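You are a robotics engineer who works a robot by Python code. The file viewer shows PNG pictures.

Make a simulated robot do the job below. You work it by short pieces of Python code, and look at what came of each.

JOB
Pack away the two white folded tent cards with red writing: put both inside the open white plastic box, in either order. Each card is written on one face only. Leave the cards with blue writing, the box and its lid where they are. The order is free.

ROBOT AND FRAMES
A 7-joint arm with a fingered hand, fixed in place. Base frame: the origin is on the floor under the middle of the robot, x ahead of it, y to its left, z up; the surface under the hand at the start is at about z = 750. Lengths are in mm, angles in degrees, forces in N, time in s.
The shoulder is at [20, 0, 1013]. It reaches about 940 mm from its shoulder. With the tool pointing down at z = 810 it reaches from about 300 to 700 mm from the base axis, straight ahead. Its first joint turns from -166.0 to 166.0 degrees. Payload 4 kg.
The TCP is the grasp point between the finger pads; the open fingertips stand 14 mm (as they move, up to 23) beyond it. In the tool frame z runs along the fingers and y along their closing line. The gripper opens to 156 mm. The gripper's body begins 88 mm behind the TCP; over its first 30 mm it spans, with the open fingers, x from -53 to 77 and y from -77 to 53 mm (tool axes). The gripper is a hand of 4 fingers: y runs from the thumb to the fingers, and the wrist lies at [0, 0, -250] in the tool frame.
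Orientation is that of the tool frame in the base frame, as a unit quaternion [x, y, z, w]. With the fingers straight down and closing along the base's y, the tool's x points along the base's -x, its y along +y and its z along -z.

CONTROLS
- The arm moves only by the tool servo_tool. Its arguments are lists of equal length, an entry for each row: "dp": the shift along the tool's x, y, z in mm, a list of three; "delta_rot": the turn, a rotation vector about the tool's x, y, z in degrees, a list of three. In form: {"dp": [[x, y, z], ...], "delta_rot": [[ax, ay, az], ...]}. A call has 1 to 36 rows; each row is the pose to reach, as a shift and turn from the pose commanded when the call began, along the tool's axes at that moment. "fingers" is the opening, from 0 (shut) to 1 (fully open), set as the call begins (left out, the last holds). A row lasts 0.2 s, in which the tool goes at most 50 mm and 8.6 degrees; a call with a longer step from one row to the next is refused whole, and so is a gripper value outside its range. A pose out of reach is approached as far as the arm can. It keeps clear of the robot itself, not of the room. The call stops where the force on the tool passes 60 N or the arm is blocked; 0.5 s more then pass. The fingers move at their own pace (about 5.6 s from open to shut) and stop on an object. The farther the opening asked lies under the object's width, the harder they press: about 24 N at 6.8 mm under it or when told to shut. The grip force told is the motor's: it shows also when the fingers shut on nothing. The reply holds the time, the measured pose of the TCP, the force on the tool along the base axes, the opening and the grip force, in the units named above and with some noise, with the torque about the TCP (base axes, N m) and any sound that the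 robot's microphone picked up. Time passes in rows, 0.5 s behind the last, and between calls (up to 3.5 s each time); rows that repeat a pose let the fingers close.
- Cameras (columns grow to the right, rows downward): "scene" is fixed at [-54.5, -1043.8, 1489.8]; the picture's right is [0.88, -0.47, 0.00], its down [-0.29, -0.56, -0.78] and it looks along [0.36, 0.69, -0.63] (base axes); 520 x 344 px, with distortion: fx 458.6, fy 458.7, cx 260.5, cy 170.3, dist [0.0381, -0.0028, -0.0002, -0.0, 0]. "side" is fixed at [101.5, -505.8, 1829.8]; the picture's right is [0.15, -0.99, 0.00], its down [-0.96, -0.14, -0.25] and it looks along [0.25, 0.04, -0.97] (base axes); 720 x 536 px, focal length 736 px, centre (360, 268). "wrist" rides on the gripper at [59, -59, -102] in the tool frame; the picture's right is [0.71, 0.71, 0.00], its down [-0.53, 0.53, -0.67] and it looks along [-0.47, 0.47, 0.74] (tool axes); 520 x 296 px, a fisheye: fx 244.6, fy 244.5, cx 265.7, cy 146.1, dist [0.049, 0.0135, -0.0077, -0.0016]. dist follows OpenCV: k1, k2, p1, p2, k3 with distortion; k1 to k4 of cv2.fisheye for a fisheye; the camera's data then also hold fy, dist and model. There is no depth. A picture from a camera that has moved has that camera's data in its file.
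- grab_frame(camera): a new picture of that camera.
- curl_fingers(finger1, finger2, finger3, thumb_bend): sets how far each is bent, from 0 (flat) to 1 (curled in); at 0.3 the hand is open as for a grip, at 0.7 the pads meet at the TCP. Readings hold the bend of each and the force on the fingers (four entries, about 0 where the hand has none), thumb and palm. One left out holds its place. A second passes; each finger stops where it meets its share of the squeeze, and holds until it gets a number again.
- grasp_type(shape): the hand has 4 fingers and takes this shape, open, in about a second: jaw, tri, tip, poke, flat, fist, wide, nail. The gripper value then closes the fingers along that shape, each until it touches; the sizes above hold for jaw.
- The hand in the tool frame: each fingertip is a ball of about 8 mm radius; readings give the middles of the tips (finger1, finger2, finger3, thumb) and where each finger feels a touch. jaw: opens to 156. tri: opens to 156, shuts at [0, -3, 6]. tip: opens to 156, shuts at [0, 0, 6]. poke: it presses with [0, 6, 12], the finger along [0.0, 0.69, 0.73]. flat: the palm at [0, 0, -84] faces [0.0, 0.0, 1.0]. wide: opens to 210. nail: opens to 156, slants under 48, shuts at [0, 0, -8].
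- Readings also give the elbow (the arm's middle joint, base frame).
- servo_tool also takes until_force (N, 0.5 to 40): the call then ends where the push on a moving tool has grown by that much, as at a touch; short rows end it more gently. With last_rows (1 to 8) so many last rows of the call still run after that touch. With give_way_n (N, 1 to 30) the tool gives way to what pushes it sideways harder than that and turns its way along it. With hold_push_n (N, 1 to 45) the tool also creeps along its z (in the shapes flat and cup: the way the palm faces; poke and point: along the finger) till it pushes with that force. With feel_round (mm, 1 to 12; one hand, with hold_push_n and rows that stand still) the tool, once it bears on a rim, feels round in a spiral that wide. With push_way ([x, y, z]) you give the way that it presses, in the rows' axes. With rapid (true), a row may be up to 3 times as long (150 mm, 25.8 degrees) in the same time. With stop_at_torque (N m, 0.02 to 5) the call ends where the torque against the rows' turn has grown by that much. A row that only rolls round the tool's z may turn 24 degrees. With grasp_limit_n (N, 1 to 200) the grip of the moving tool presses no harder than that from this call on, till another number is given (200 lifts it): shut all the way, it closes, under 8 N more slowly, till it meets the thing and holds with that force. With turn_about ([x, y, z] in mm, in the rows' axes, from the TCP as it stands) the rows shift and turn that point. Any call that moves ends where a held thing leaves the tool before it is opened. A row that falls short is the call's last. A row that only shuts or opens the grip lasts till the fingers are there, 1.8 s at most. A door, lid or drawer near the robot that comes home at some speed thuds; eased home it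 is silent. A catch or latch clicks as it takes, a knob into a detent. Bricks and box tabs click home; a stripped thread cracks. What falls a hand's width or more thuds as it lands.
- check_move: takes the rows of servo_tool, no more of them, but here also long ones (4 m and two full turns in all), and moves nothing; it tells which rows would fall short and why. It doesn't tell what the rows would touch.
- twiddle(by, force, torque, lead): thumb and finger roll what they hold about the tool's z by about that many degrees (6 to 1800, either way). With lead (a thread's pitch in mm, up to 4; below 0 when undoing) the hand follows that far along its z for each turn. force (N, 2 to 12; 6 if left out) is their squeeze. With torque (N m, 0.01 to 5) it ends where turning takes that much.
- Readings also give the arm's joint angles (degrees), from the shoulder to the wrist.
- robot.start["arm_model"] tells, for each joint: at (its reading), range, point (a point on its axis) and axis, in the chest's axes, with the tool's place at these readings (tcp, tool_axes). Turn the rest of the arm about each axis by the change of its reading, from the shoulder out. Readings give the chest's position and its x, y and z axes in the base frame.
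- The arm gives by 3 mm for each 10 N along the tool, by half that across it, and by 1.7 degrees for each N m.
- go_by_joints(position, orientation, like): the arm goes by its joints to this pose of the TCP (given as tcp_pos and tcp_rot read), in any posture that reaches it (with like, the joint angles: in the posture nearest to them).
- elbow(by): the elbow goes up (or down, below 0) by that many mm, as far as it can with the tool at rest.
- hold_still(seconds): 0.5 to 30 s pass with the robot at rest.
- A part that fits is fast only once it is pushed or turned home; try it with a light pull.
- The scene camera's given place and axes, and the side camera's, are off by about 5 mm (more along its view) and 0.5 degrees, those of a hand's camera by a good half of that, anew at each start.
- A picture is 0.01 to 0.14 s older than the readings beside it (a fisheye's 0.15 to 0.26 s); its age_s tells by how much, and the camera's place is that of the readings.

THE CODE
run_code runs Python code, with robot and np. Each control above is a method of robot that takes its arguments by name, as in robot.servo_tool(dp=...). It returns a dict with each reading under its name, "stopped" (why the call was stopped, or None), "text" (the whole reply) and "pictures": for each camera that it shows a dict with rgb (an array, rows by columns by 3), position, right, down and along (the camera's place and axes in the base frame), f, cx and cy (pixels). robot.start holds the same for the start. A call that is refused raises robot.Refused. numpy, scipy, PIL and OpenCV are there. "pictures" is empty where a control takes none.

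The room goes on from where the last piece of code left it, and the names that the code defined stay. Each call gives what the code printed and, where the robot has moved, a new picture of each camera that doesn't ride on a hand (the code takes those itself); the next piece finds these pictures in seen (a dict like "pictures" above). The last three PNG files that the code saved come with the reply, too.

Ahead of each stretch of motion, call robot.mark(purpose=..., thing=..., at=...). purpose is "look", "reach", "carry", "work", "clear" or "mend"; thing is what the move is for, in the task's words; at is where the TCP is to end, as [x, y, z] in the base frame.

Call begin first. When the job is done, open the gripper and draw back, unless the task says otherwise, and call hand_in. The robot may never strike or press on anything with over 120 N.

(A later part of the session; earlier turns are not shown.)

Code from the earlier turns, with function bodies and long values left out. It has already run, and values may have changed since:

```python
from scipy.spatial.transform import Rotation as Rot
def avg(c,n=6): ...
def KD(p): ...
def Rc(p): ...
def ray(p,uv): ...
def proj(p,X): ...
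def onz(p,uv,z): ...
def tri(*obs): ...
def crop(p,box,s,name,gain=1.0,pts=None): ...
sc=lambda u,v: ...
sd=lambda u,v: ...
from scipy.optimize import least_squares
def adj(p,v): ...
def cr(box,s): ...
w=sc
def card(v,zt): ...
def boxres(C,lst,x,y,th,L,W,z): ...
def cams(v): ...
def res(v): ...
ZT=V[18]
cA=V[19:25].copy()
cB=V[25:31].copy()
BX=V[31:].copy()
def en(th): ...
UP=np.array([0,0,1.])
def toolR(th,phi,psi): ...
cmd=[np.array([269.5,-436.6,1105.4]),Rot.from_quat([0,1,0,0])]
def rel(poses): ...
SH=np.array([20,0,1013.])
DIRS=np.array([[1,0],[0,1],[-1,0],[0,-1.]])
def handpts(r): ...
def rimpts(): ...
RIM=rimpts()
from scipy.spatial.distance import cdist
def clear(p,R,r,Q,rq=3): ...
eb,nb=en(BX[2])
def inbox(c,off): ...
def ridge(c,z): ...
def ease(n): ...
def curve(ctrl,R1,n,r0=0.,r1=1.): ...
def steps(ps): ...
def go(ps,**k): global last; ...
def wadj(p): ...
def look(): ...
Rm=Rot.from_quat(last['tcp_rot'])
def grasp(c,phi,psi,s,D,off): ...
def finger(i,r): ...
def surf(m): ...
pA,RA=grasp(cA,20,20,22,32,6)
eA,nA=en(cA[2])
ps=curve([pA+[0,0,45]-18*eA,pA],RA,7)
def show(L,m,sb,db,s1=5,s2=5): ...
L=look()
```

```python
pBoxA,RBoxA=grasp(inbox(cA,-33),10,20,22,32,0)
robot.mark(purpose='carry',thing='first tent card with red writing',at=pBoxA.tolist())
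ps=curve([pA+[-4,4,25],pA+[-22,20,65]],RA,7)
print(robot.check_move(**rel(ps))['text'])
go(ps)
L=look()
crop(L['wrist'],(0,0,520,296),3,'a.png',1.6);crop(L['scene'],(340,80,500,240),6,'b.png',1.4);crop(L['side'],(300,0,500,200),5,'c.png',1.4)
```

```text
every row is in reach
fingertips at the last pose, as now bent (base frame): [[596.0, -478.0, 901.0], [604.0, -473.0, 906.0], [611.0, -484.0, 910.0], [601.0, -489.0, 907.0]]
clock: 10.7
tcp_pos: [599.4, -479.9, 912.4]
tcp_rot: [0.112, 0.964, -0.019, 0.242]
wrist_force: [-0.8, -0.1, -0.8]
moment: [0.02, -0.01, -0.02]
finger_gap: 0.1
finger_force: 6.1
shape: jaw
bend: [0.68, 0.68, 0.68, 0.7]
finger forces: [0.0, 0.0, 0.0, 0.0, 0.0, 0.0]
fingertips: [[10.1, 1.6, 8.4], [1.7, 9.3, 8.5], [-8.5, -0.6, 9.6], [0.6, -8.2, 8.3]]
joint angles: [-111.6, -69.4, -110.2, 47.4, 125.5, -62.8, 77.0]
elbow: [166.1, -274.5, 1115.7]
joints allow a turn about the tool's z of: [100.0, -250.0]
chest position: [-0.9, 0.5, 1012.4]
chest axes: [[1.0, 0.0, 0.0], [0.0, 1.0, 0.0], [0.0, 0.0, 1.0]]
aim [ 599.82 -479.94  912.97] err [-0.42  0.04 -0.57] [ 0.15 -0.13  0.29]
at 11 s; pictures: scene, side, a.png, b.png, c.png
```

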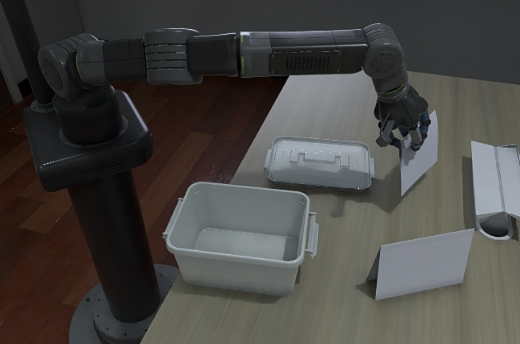

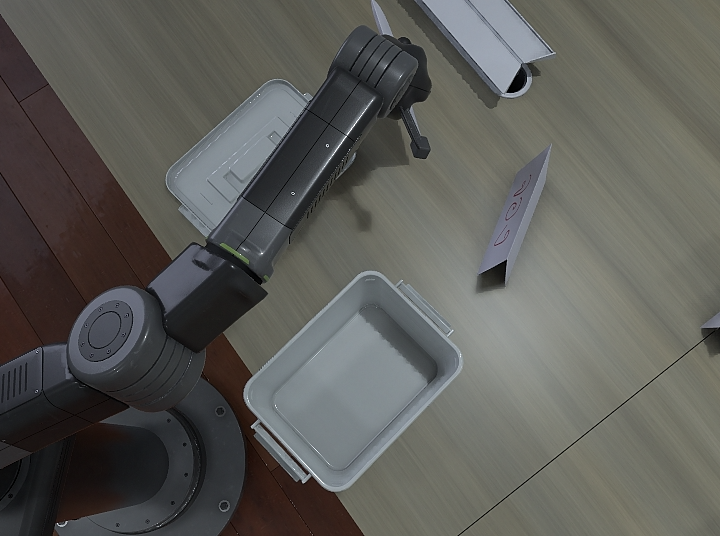

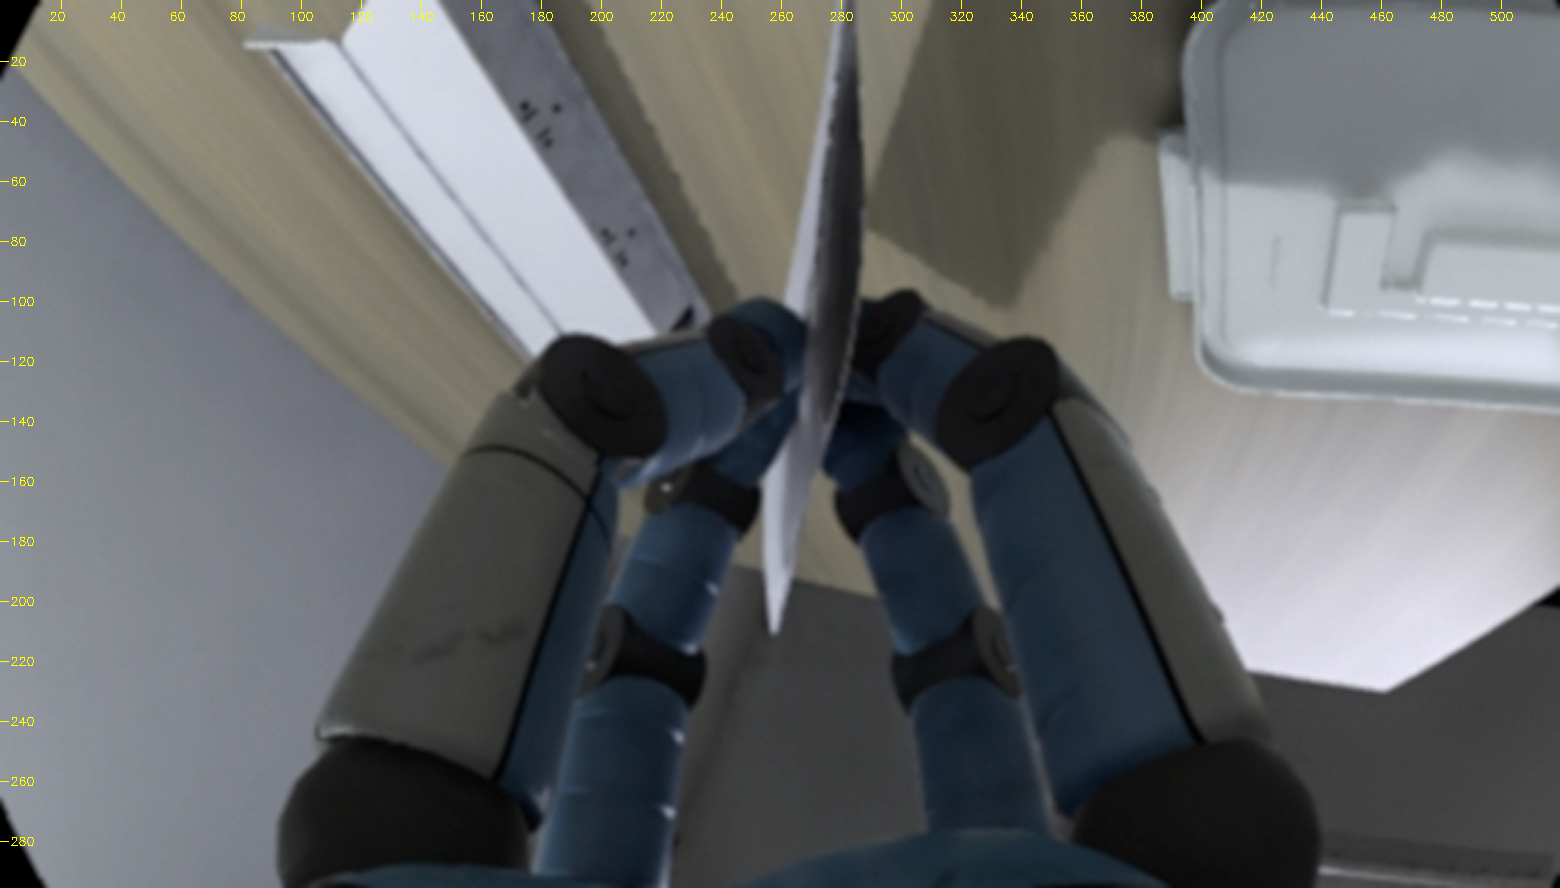

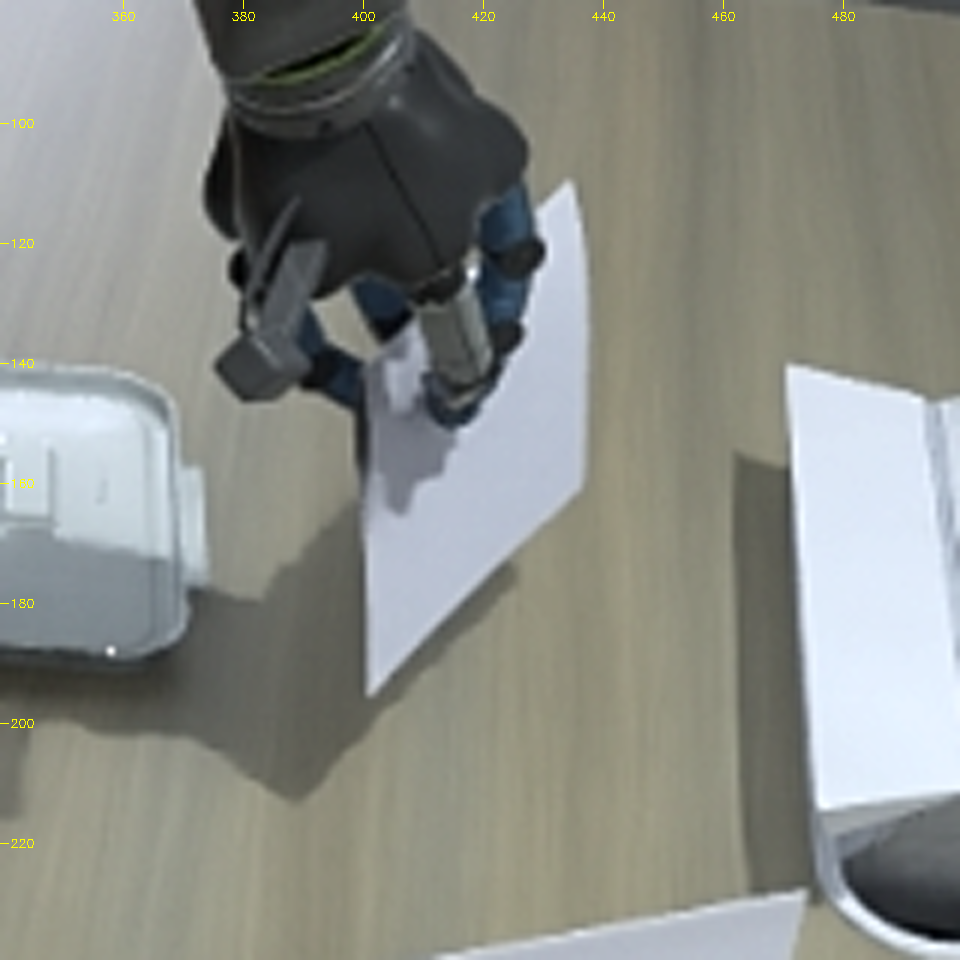

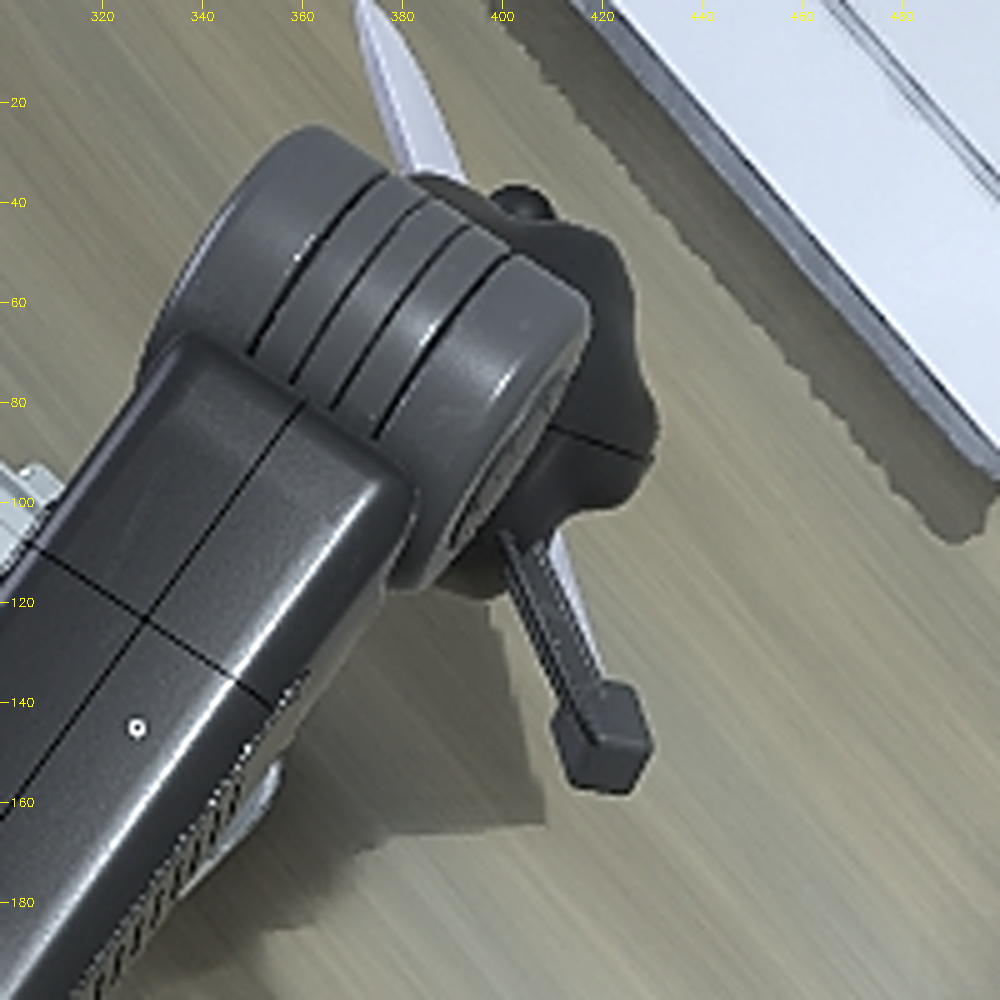

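```python
def meas(): return np.array(last['tcp_pos']),Rot.from_quat(last['tcp_rot'])
pm,Rm=meas()
for uv in [(885,330),(997,400)]:
    o,d=ray(L['wrist'],w(*uv)); o=Rm.inv().apply(o-pm); d=Rm.inv().apply(d); print(o+d*(-9-o[1])/d[1])
def fitflat(L,obs,guess):
    pm,Rm=meas(); G=pm+Rm.apply([1,0.5,8.5]); ks=['rn','rf','bn','bf']
    def rs(v):
        m=dict(zip(ks,v.reshape(4,3))); r=[]
        for c,k,uv,s in obs: r+=list((proj(L[c],m[k])[0]-uv)/s)
        D=lambda a,b:np.linalg.norm(m[a]-m[b])
        r+=[(D('rn','rf')-180.5),(D('bn','bf')-180.5),(D('rn','bn')-128),(D('rf','bf')-128),(D('rn','bf')-221.3)/1.5,(D('rf','bn')-221.3)/1.5]
        nn=np.cross(m['bf']-m['rn'],m['bn']-m['rf']); nn/=np.linalg.norm(nn); r+=[(m['rn']-m['rf'])@nn/6,(G-v.reshape(4,3).mean(0))@nn/5]
        return r
    f=least_squares(rs,np.ravel([guess[k] for k in ks])); print('res',np.round(f.fun,1)); return dict(zip(ks,f.x.reshape(4,3)))
a=cr((340,80),6)
g={k:x+(pm-pA) for k,x in card(cA,ZT).items()}
m=fitflat(L,[('scene','rf',a(571,179),.6),('scene','rn',a(368,362),1),('scene','bn',a(369,698),.6),('scene','bf',a(584,488),.6),('wrist','rf',w(775,635),1),('wrist','rn',w(815,462),3)],g)
for k,x in m.items(): print(k,x,'e,n,z from TCP',np.array([(x-pm)@eA,(x-pm)@nA,(x-pm)[2]]))
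mT={k:Rm.inv().apply(x-pm) for k,x in m.items()}
show(L,m,(340,80,500,240),(300,0,500,200),6,4)
```

```text
[ 26.78  -9.   -14.91]
[ 39.4  -9.  -41.6]
res [-0.9  0.1 -1.3 -0.7  0.4 -1.8 -0.1 -0.1 -0.7 -0.6 -0.4 -0.9 -0.2  0.3
  0.8  0.3 -0.5  0.9 -0.6  0.1]
rn [ 549.19 -492.55  944.14] e,n,z from TCP [-48.37  18.48  31.74]
rf [ 714.4  -421.98  928.51] e,n,z from TCP [127.41 -18.63  16.11]
bn [ 551.66 -528.95  820.59] e,n,z from TCP [-67.26 -12.74 -91.81]
bf [ 719.85 -464.04  807.43] e,n,z from TCP [ 107.71  -56.2  -104.97]
at 11 s; pictures: a.png, b.png, c.png
```

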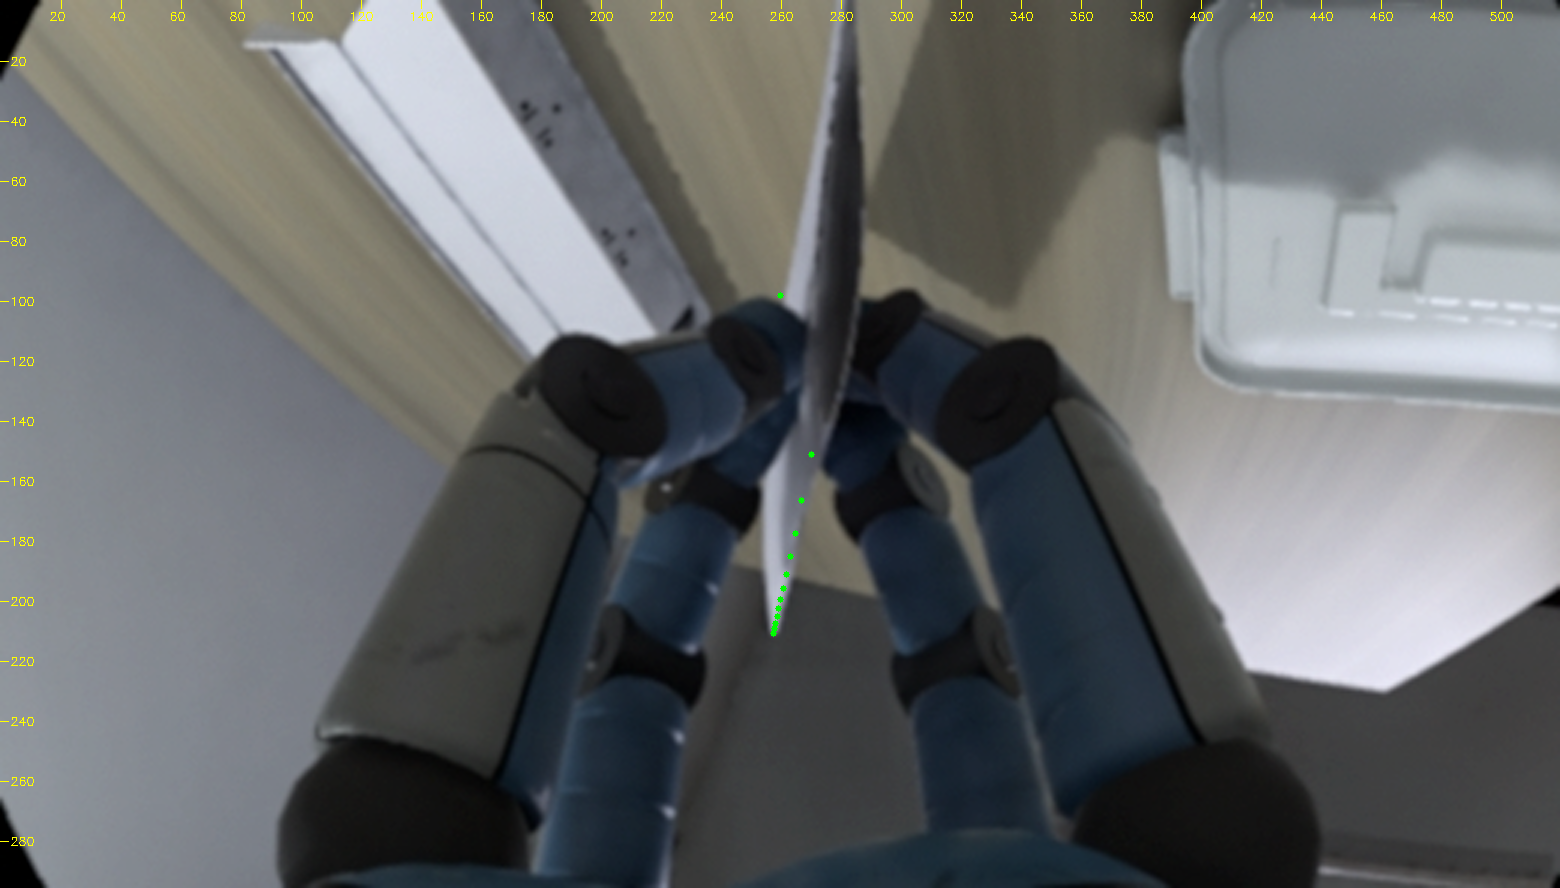

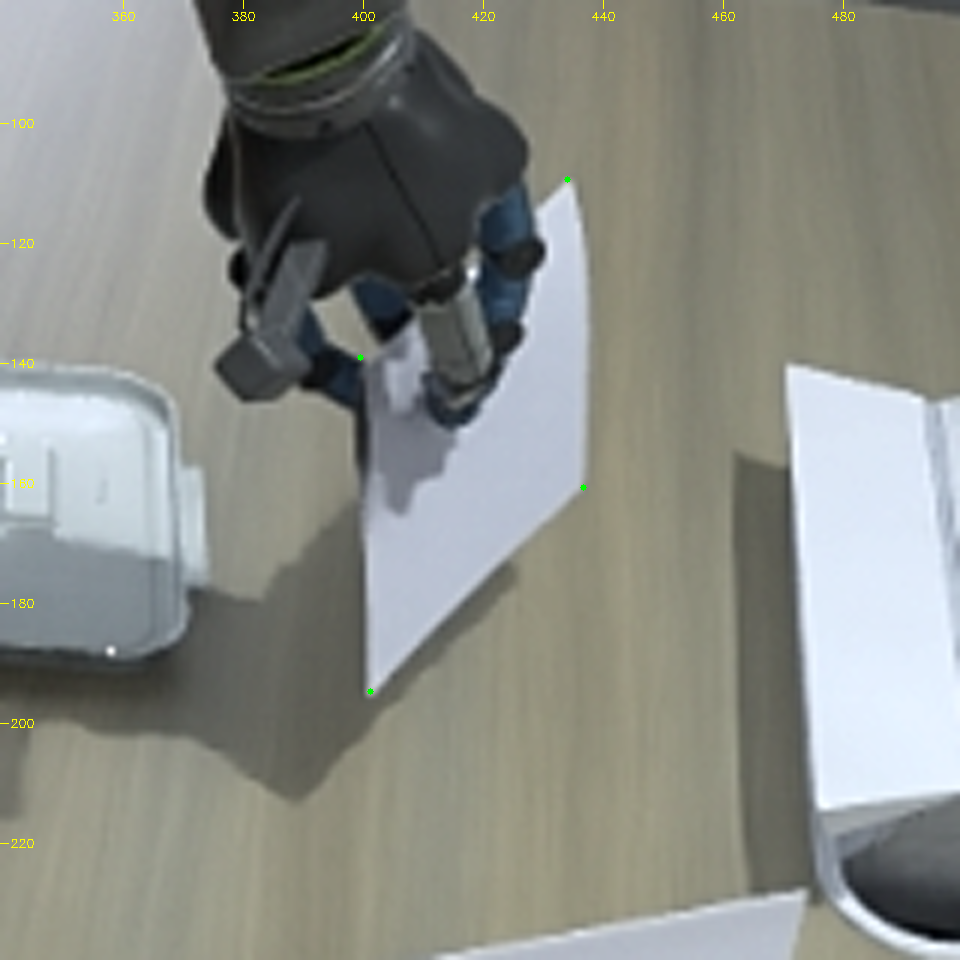

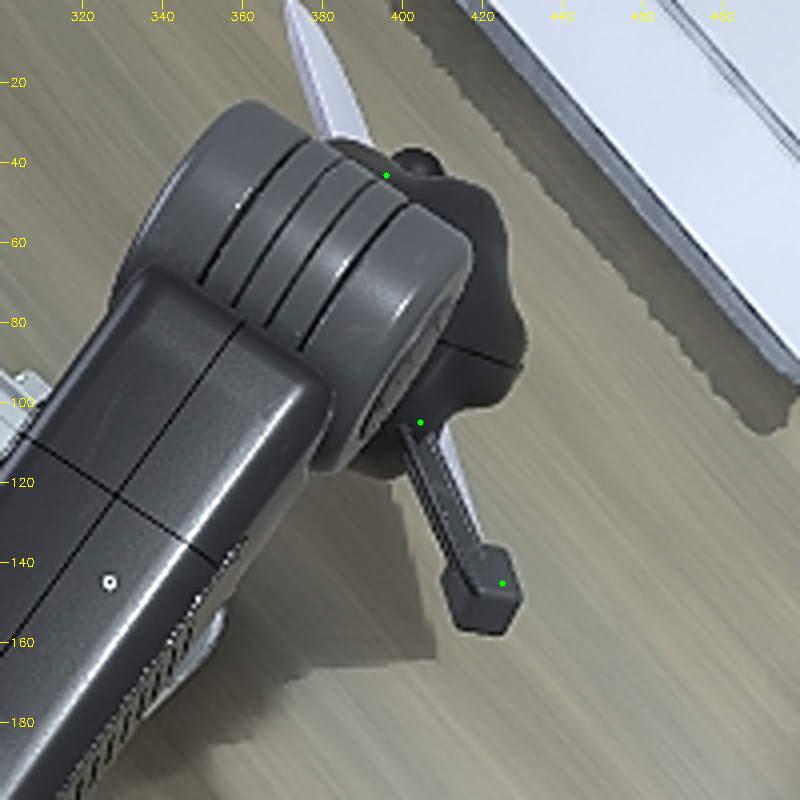

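```python
def finger(i,r):
    I=lambda y: np.interp(r,[8,28,48,86],y)
    J=np.array([[44,-90],[I([40,56,66,69.5]),I([-42,-44,-48,-50])],[I([27,45,61,81]),I([-15,-16,-18,-20])],[r,6]])
    q=np.vstack([np.linspace(x,y,10) for x,y in zip(J,J[1:])]); return np.c_[q[:,:1]*DIRS[i],q[:,1]]
BC=np.array([BX[0],BX[1],0]); ZF=ZT+3
def bx(X): X=np.array(X)-BC; return np.stack([X@eb,X@nb,X@UP],-1)
def place(mT,tau,nn,z,ee=0):
    u=mT['bf']-mT['bn']; u/=np.linalg.norm(u); b=(mT['bf']+mT['bn'])/2; v=np.array([0,0,8.])-b; v-=u*(v@u); v/=np.linalg.norm(v)
    t=np.radians(tau); vw=np.cos(t)*UP+np.sin(t)*nb
    R=Rot.from_matrix(np.stack([eb,vw,np.cross(eb,vw)],1)@np.stack([u,v,np.cross(u,v)],1).T)
    return BC+ee*eb+nn*nb+z*UP-R.apply(b),R
for tau in (30,35,40,45):
    p,R=place(mT,tau,-60,ZF); print(tau,bx(p),bx(BC+R.apply([0,0,-1])),clear(p,R,9,RIM),clear(p,R,30,RIM)['fingers'],robot.check_move(**rel([(p+[0,0,160],R),(p,R)]))['text'].split('\n')[0])
pO,RO=place(mT,32,-50,BX[5]+30)
ps=curve([cmd[0]+[-50,20,120],pO+[120,0,50],pO],RO,20,0.05,1)
print(steps(ps),robot.check_move(**rel(ps))['text'])
for p,R in ps[::2]:
    mm={k:p+R.apply(x) for k,x in mT.items()}; mm['ln'],mm['lf']=mm['bn'],mm['bf']; s_=surf(mm)[::7]
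    print(p,round(s_[:,2].min()),round(cdist(s_,RIM).min()),round(cdist(s_,ridge(cB,ZT)).min()))
```

```text
30 [-35.03  -9.89 838.95] [-0.46  0.44  0.77] {'fingers': np.float64(5.8), 'body': np.float64(3.5), 'cam': np.float64(20.7)} 4.6 every row is in reach
35 [-35.03  -2.51 834.25] [-0.46  0.51  0.73] {'fingers': np.float64(2.0), 'body': np.float64(-1.5), 'cam': np.float64(18.0)} 2.0 every row is in reach
40 [-35.03   4.43 828.93] [-0.46  0.57  0.68] {'fingers': np.float64(-6.1), 'body': np.float64(-0.7), 'cam': np.float64(16.1)} -8.2 every row is in reach
45 [-35.03  10.88 823.02] [-0.46  0.63  0.63] {'fingers': np.float64(-3.2), 'body': np.float64(-0.8), 'cam': np.float64(15.5)} -2.6 every row is in reach
(np.float64(36.521267992323516), np.float64(4.651504227265303)) every row is in reach
fingertips at the last pose, as now bent (base frame): [[170.0, -452.0, 971.0], [179.0, -456.0, 977.0], [173.0, -466.0, 984.0], [164.0, -462.0, 980.0]]
[ 598.45 -479.4   916.19] 812 212 173
[ 587.05 -475.49  939.38] 835 201 170
[ 560.27 -468.97  976.91] 873 172 171
[ 512.05 -462.07 1013.59] 911 131 176
[ 445.05 -457.52 1032.36] 932 92 176
[ 372.11 -455.62 1032.13] 934 74 164
[ 302.57 -454.43 1023.44] 929 63 132
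[ 242.87 -453.78 1009.54] 919 51 124
[ 198.5  -453.54  995.14] 908 42 145
[ 174.12 -453.5   985.69] 900 44 164
at 11 s; pictures: scene, side
```

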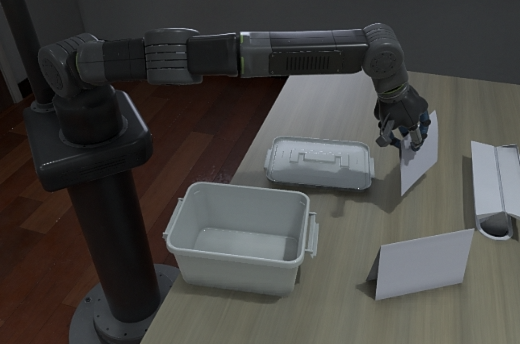

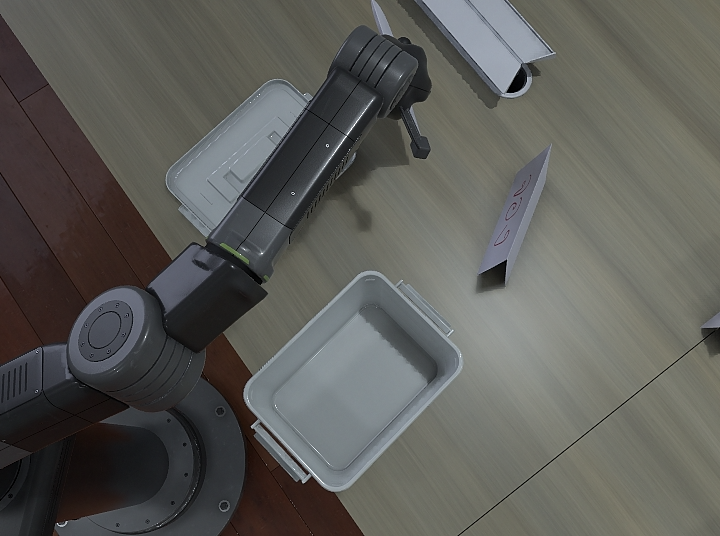

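```python
pO,RO=place(mT,24,-50,BX[5]+28,3)
ps=curve([cmd[0]+[-50,20,120],pO+[120,0,45],pO],RO,20,0.05,1)
ck=robot.check_move(**rel(ps))['text']; print(steps(ps),ck)
if ck.startswith('every'):
    robot.mark(purpose='carry',thing='first tent card with red writing',at=place(mT,30,-60,ZF,5)[0].tolist())
    go(ps)
    L=look(); pm,Rm=meas(); g={k:pm+Rm.apply(x) for k,x in mT.items()}
    show(L,g,(150,90,340,300),(220,260,480,500),5,4)
```

```text
(np.float64(36.751421196226964), np.float64(4.5636348257945745)) every row is in reach
fingertips at the last pose, as now bent (base frame): [[166.0, -462.0, 976.0], [175.0, -466.0, 982.0], [169.0, -478.0, 987.0], [159.0, -473.0, 983.0]]
clock: 15.0
tcp_pos: [164.7, -465.4, 990.1]
tcp_rot: [0.545, 0.78, -0.197, 0.236]
wrist_force: [0.0, -0.2, -0.2]
moment: [0.0, -0.01, 0.04]
finger_gap: 0.1
finger_force: 6.0
shape: jaw
bend: [0.68, 0.68, 0.68, 0.7]
finger forces: [0.0, 0.1, 0.0, 0.0, 0.0, 0.0]
fingertips: [[8.7, 2.6, 9.9], [0.8, 9.7, 8.1], [-8.5, -0.6, 9.6], [0.0, -7.1, 7.8]]
joint angles: [-8.5, -21.4, -70.4, 125.1, 131.6, -33.7, 127.3]
elbow: [-82.5, -51.6, 1319.5]
joints allow a turn about the tool's z of: [70.0, -310.0]
chest position: [-0.9, 0.5, 1012.4]
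chest axes: [[1.0, 0.0, 0.0], [0.0, 1.0, 0.0], [0.0, 0.0, 1.0]]
aim [ 165.83 -465.18  988.9 ] err [-1.13 -0.22  1.2 ] [-0.04  0.04  0.05]
at 15 s; pictures: scene, side, a.png, b.png, c.png
```

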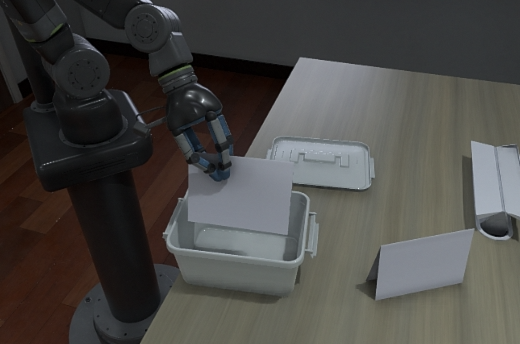

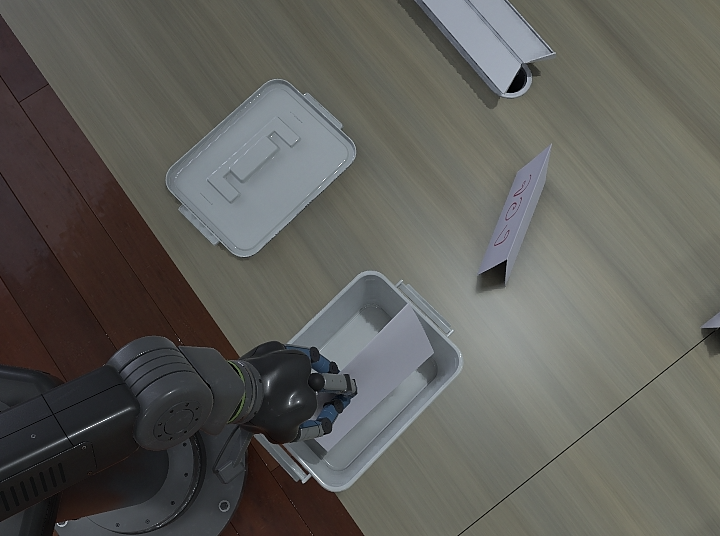

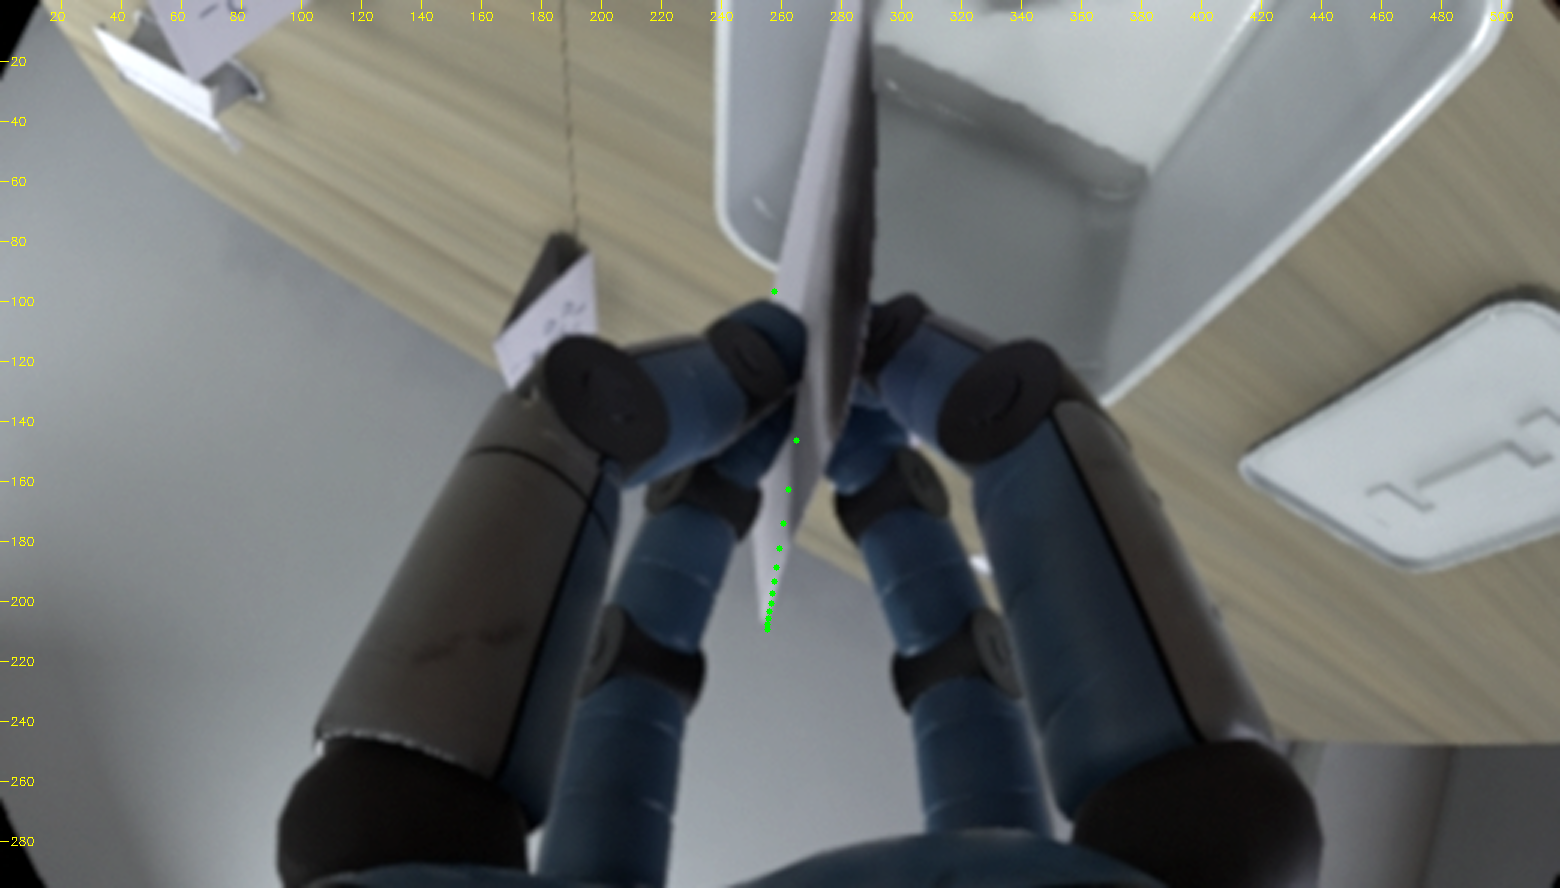

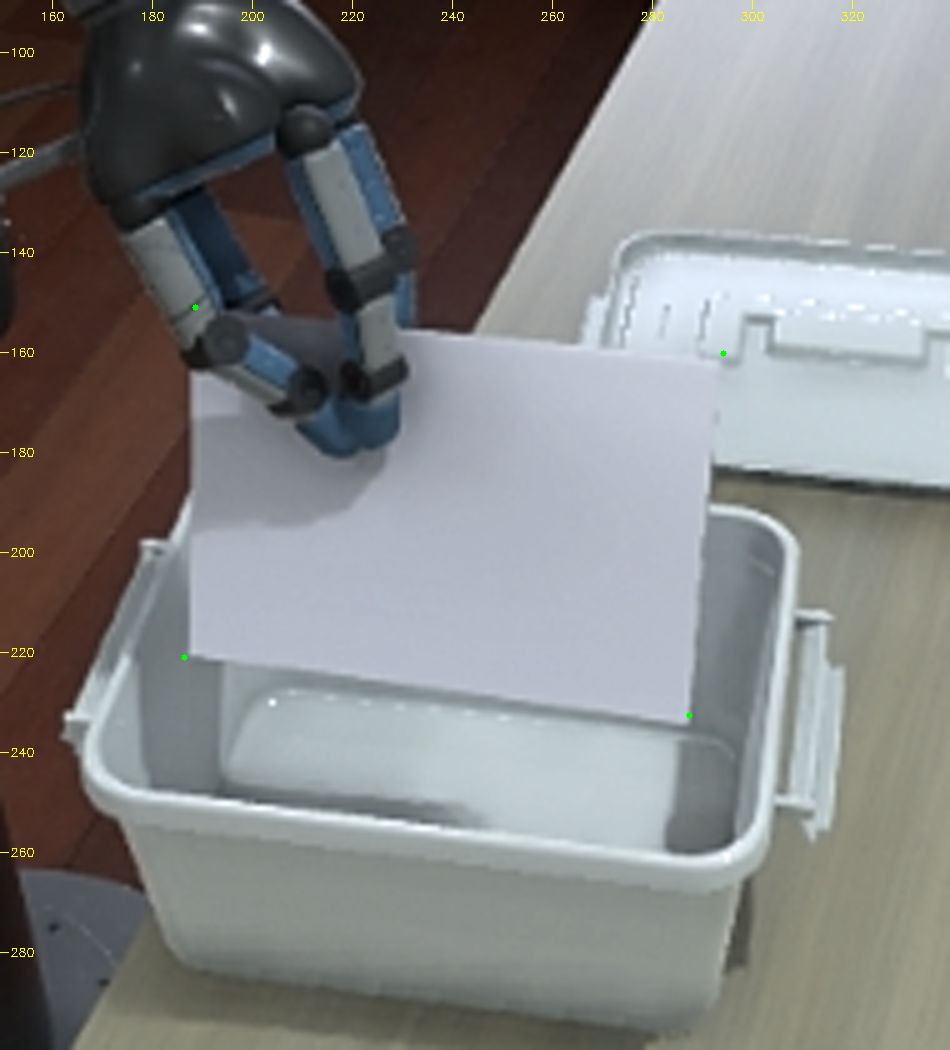

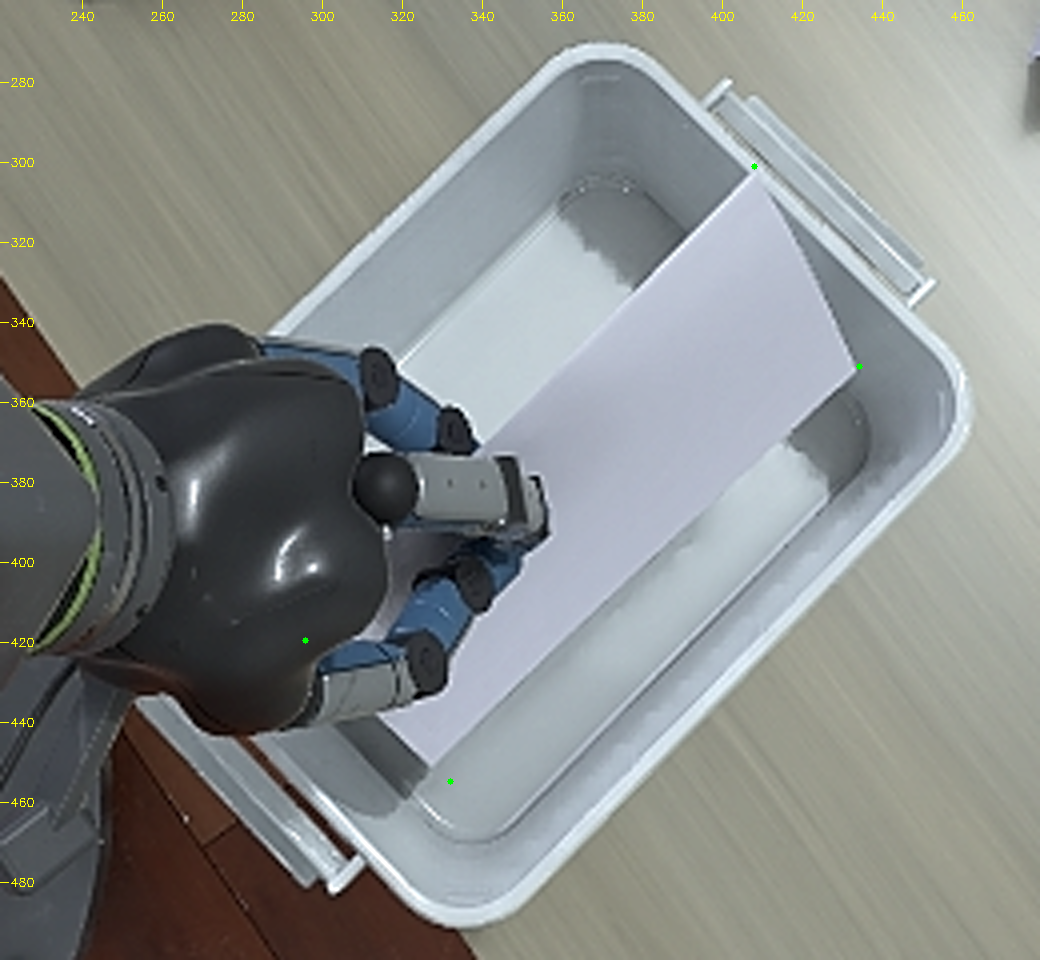

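```python
a=cr((150,90),5); b=cr((220,260),4)
for k,(u,v_) in {'rf':((719,362),(756,175)),'bn':((189,653),(428,765)),'bf':((689,724),(858,372))}.items():
    X,e_=tri((L['scene'],a(*u)),(L['side'],b(*v_))); print(k,bx(X),e_); mT[k]=Rm.inv().apply(X-pm)
print('tcp',bx(pm),'grip',bx(pm+Rm.apply([0,0,8])))
def turn(p,R,rv):
    Q=Rot.from_rotvec(np.radians(rv)); g=p+R.apply([0,0,8]); R2=Q*R; return g-R2.apply([0,0,8]),R2
for tau in (25,30,35,40,45):
  for back in (0,10,18):
   for dpit in (0,4):
    p,R=place(mT,tau,-64,ZF,4); p,R=turn(p,R,eb*back); p,R=turn(p,R,nb*dpit); z_=bx(BC+R.apply([0,0,-1]))
    print(tau,back,dpit,bx(p),np.degrees(np.arctan(z_[:2]/z_[2])).round(),[float(x) for x in clear(p,R,9,RIM).values()],clear(p,R,30,RIM)['fingers'])
```

```text
rf [  92.77    3.98 1011.52] [0.0, 0.0]
bn [-89.7  -42.45 892.32] [0.0, 0.0]
bf [ 92.27 -51.6  894.8 ] [0.6, 0.6]
tcp [-32.8 -10.1 990.1] grip [-29.1  -12.97 983.61]
25 0 0 [-30.57 -20.1  845.51] [-31.  28.] [12.8, 11.9, 22.0] 9.2
25 0 4 [-30.13 -20.1  845.76] [-27.  27.] [18.1, 18.6, 25.3] 12.8
25 10 0 [-30.57 -21.24 845.99] [-29.  18.] [17.2, 18.9, 23.1] 11.4
25 10 4 [-30.09 -21.24 846.23] [-25.  17.] [22.5, 25.8, 26.6] 14.8
25 18 0 [-30.57 -22.19 846.22] [-28.  10.] [20.0, 22.9, 23.1] 12.8
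25 18 4 [-30.08 -22.19 846.46] [-24.   9.] [25.1, 29.9, 26.6] 16.0
30 0 0 [-30.57 -12.12 841.33] [-32.  33.] [7.7, 5.9, 18.6] 6.9
30 0 4 [-30.15 -12.12 841.58] [-28.  32.] [13.5, 12.0, 21.2] 10.8
30 10 0 [-30.57 -13.22 841.9 ] [-30.  23.] [13.1, 12.1, 20.2] 9.3
30 10 4 [-30.11 -13.22 842.15] [-26.  22.] [18.6, 18.9, 23.1] 13.1
30 18 0 [-30.57 -14.15 842.22] [-29.  15.] [16.4, 16.8, 20.7] 10.9
30 18 4 [-30.09 -14.15 842.46] [-25.  14.] [21.7, 23.9, 23.7] 14.6
35 0 0 [-30.57  -4.55 836.47] [-34.  38.] [4.5, 1.8, 15.2] 4.4
35 0 4 [-30.17  -4.55 836.72] [-30.  36.] [8.5, 1.9, 16.8] 4.7
35 10 0 [-30.57  -5.58 837.14] [-31.  28.] [8.0, 5.4, 17.0] 7.0
35 10 4 [-30.13  -5.58 837.38] [-27.  27.] [13.9, 12.2, 19.0] 11.2
35 18 0 [-30.57  -6.49 837.53] [-29.  20.] [11.9, 9.9, 17.8] 8.8
35 18 4 [-30.1   -6.49 837.77] [-25.  19.] [17.6, 17.1, 20.0] 12.8
40 0 0 [-30.57   2.58 830.97] [-36.  43.] [-8.7, 0.3, 12.4] -10.3
40 0 4 [-30.2    2.58 831.22] [-32.  41.] [-8.1, -1.2, 12.4] -9.6
40 10 0 [-30.57   1.6  831.72] [-32.  33.] [4.6, -0.5, 13.9] 2.6
40 10 4 [-30.15   1.6  831.97] [-28.  32.] [7.9, 0.1, 14.7] 2.7
40 18 0 [-30.57   0.74 832.19] [-30.  25.] [6.9, 3.4, 14.9] 6.3
40 18 4 [-30.12   0.74 832.44] [-26.  24.] [12.9, 10.0, 16.0] 10.8
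45 0 0 [-30.57   9.2  824.87] [-38.  48.] [0.4, 1.8, 10.9] 0.4
45 0 4 [-30.23   9.2  825.12] [-34.  46.] [-0.7, 0.5, 8.8] -0.6
45 10 0 [-30.57   8.29 825.7 ] [-34.  38.] [-8.9, 0.4, 11.6] -10.7
45 10 4 [-30.17   8.29 825.95] [-30.  36.] [-7.8, -0.7, 10.6] -11.0
45 18 0 [-30.57   7.47 826.25] [-31.  30.] [3.7, -0.4, 12.3] -1.3
45 18 4 [-30.14   7.47 826.49] [-27.  29.] [4.2, -1.9, 11.9] -1.2
at 15 s; pictures: none, as the robot has not moved
```

```python
pF,RF=place(mT,36,-64,ZF,3); pF,RF=turn(pF,RF,eb*13); pF,RF=turn(pF,RF,nb*3)
ps=curve([pF+[0,0,22]-12*nb,pF],RF,13,0,0.7)
for p,R in ps: print(bx(p),bx(p+R.apply(mT['bn'])),bx(p+R.apply(mT['bf'])),[float(x) for x in clear(p,R,9,RIM).values()])
ck=robot.check_move(**rel(ps))['text']; print(steps(ps),ck)
if ck.startswith('every') and min(min(clear(p,R,9,RIM).values()) for p,R in ps)>9:
    robot.mark(purpose='carry',thing='first tent card with red writing',at=pF.tolist())
    go(ps)
    L=look(); pm,Rm=meas(); g={k:pm+Rm.apply(x) for k,x in mT.items()}
    show(L,g,(140,110,340,310),(200,260,480,510),5,4)
```

```text
[-32.01  -9.38 986.33] [-89.05 -41.79 888.64] [ 92.92 -50.86 890.84] [116.6, 152.9, 150.0]
[-31.97  -9.76 979.15] [-89.34 -42.73 881.85] [ 92.68 -51.16 883.26] [110.5, 145.9, 143.4]
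[-31.9  -10.29 968.2 ] [-89.76 -44.13 871.49] [ 92.3  -51.58 871.69] [101.3, 135.2, 133.5]
[-31.82 -10.88 954.33] [-90.29 -45.82 858.37] [ 91.82 -52.04 857.03] [89.9, 121.7, 120.8]
[-31.73 -11.43 938.36] [-90.88 -47.62 843.29] [ 91.25 -52.45 840.17] [76.8, 106.2, 106.4]
[-31.63 -11.82 921.12] [-91.49 -49.35 827.03] [ 90.62 -52.7  821.97] [62.8, 89.5, 90.8]
[-31.53 -11.93 903.47] [-92.1  -50.85 810.39] [ 89.97 -52.69 803.34] [49.0, 72.4, 75.1]
[-31.44 -11.66 886.23] [-92.68 -51.92 794.17] [ 89.31 -52.3  785.16] [37.8, 55.9, 60.0]
[-31.36 -10.89 870.27] [-92.78 -51.51 778.49] [ 89.19 -51.51 768.95] [29.5, 40.6, 45.7]
[-31.29  -9.55 856.45] [-92.72 -50.16 764.66] [ 89.25 -50.16 755.13] [22.4, 27.7, 33.9]
[-31.25  -7.65 845.66] [-92.68 -48.26 753.88] [ 89.29 -48.26 744.34] [16.9, 17.8, 25.3]
[-31.24  -5.54 838.79] [-92.66 -46.15 747.01] [ 89.31 -46.15 737.48] [13.3, 12.0, 20.3]
[-31.24  -4.44 836.46] [-92.66 -45.06 744.68] [ 89.31 -45.06 735.14] [12.1, 10.4, 18.8]
(np.float64(17.65709062872121), np.float64(0.9616113549975001)) every row is in reach
fingertips at the last pose, as now bent (base frame): [[169.0, -460.0, 824.0], [179.0, -462.0, 829.0], [173.0, -474.0, 835.0], [164.0, -470.0, 831.0]]
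clock: 18.5
tcp_pos: [170.0, -463.2, 835.9]
tcp_rot: [0.516, 0.803, -0.214, 0.208]
wrist_force: [-0.4, -0.1, 0.2]
moment: [-0.01, 0.0, 0.0]
finger_gap: 0.1
finger_force: 6.2
shape: jaw
bend: [0.68, 0.68, 0.68, 0.7]
finger forces: [0.0, 0.1, 0.0, 0.1, 0.0, 0.1]
fingertips: [[8.7, 2.6, 9.9], [0.8, 9.7, 8.1], [-8.5, -0.6, 9.6], [0.0, -7.1, 7.8]]
joint angles: [-58.2, -21.7, -124.1, 133.0, 83.7, -20.7, 171.8]
elbow: [-25.8, -135.3, 1308.7]
joints allow a turn about the tool's z of: [0.0, -350.0]
chest position: [-0.9, 0.5, 1012.4]
chest axes: [[1.0, 0.0, 0.0], [0.0, 1.0, 0.0], [0.0, 0.0, 1.0]]
aim [ 169.34 -461.81  836.46] err [ 0.66 -1.39 -0.56] [ 0.17 -0.14 -0.01]
at 18 s; pictures: scene, side, a.png, b.png, c.png
```

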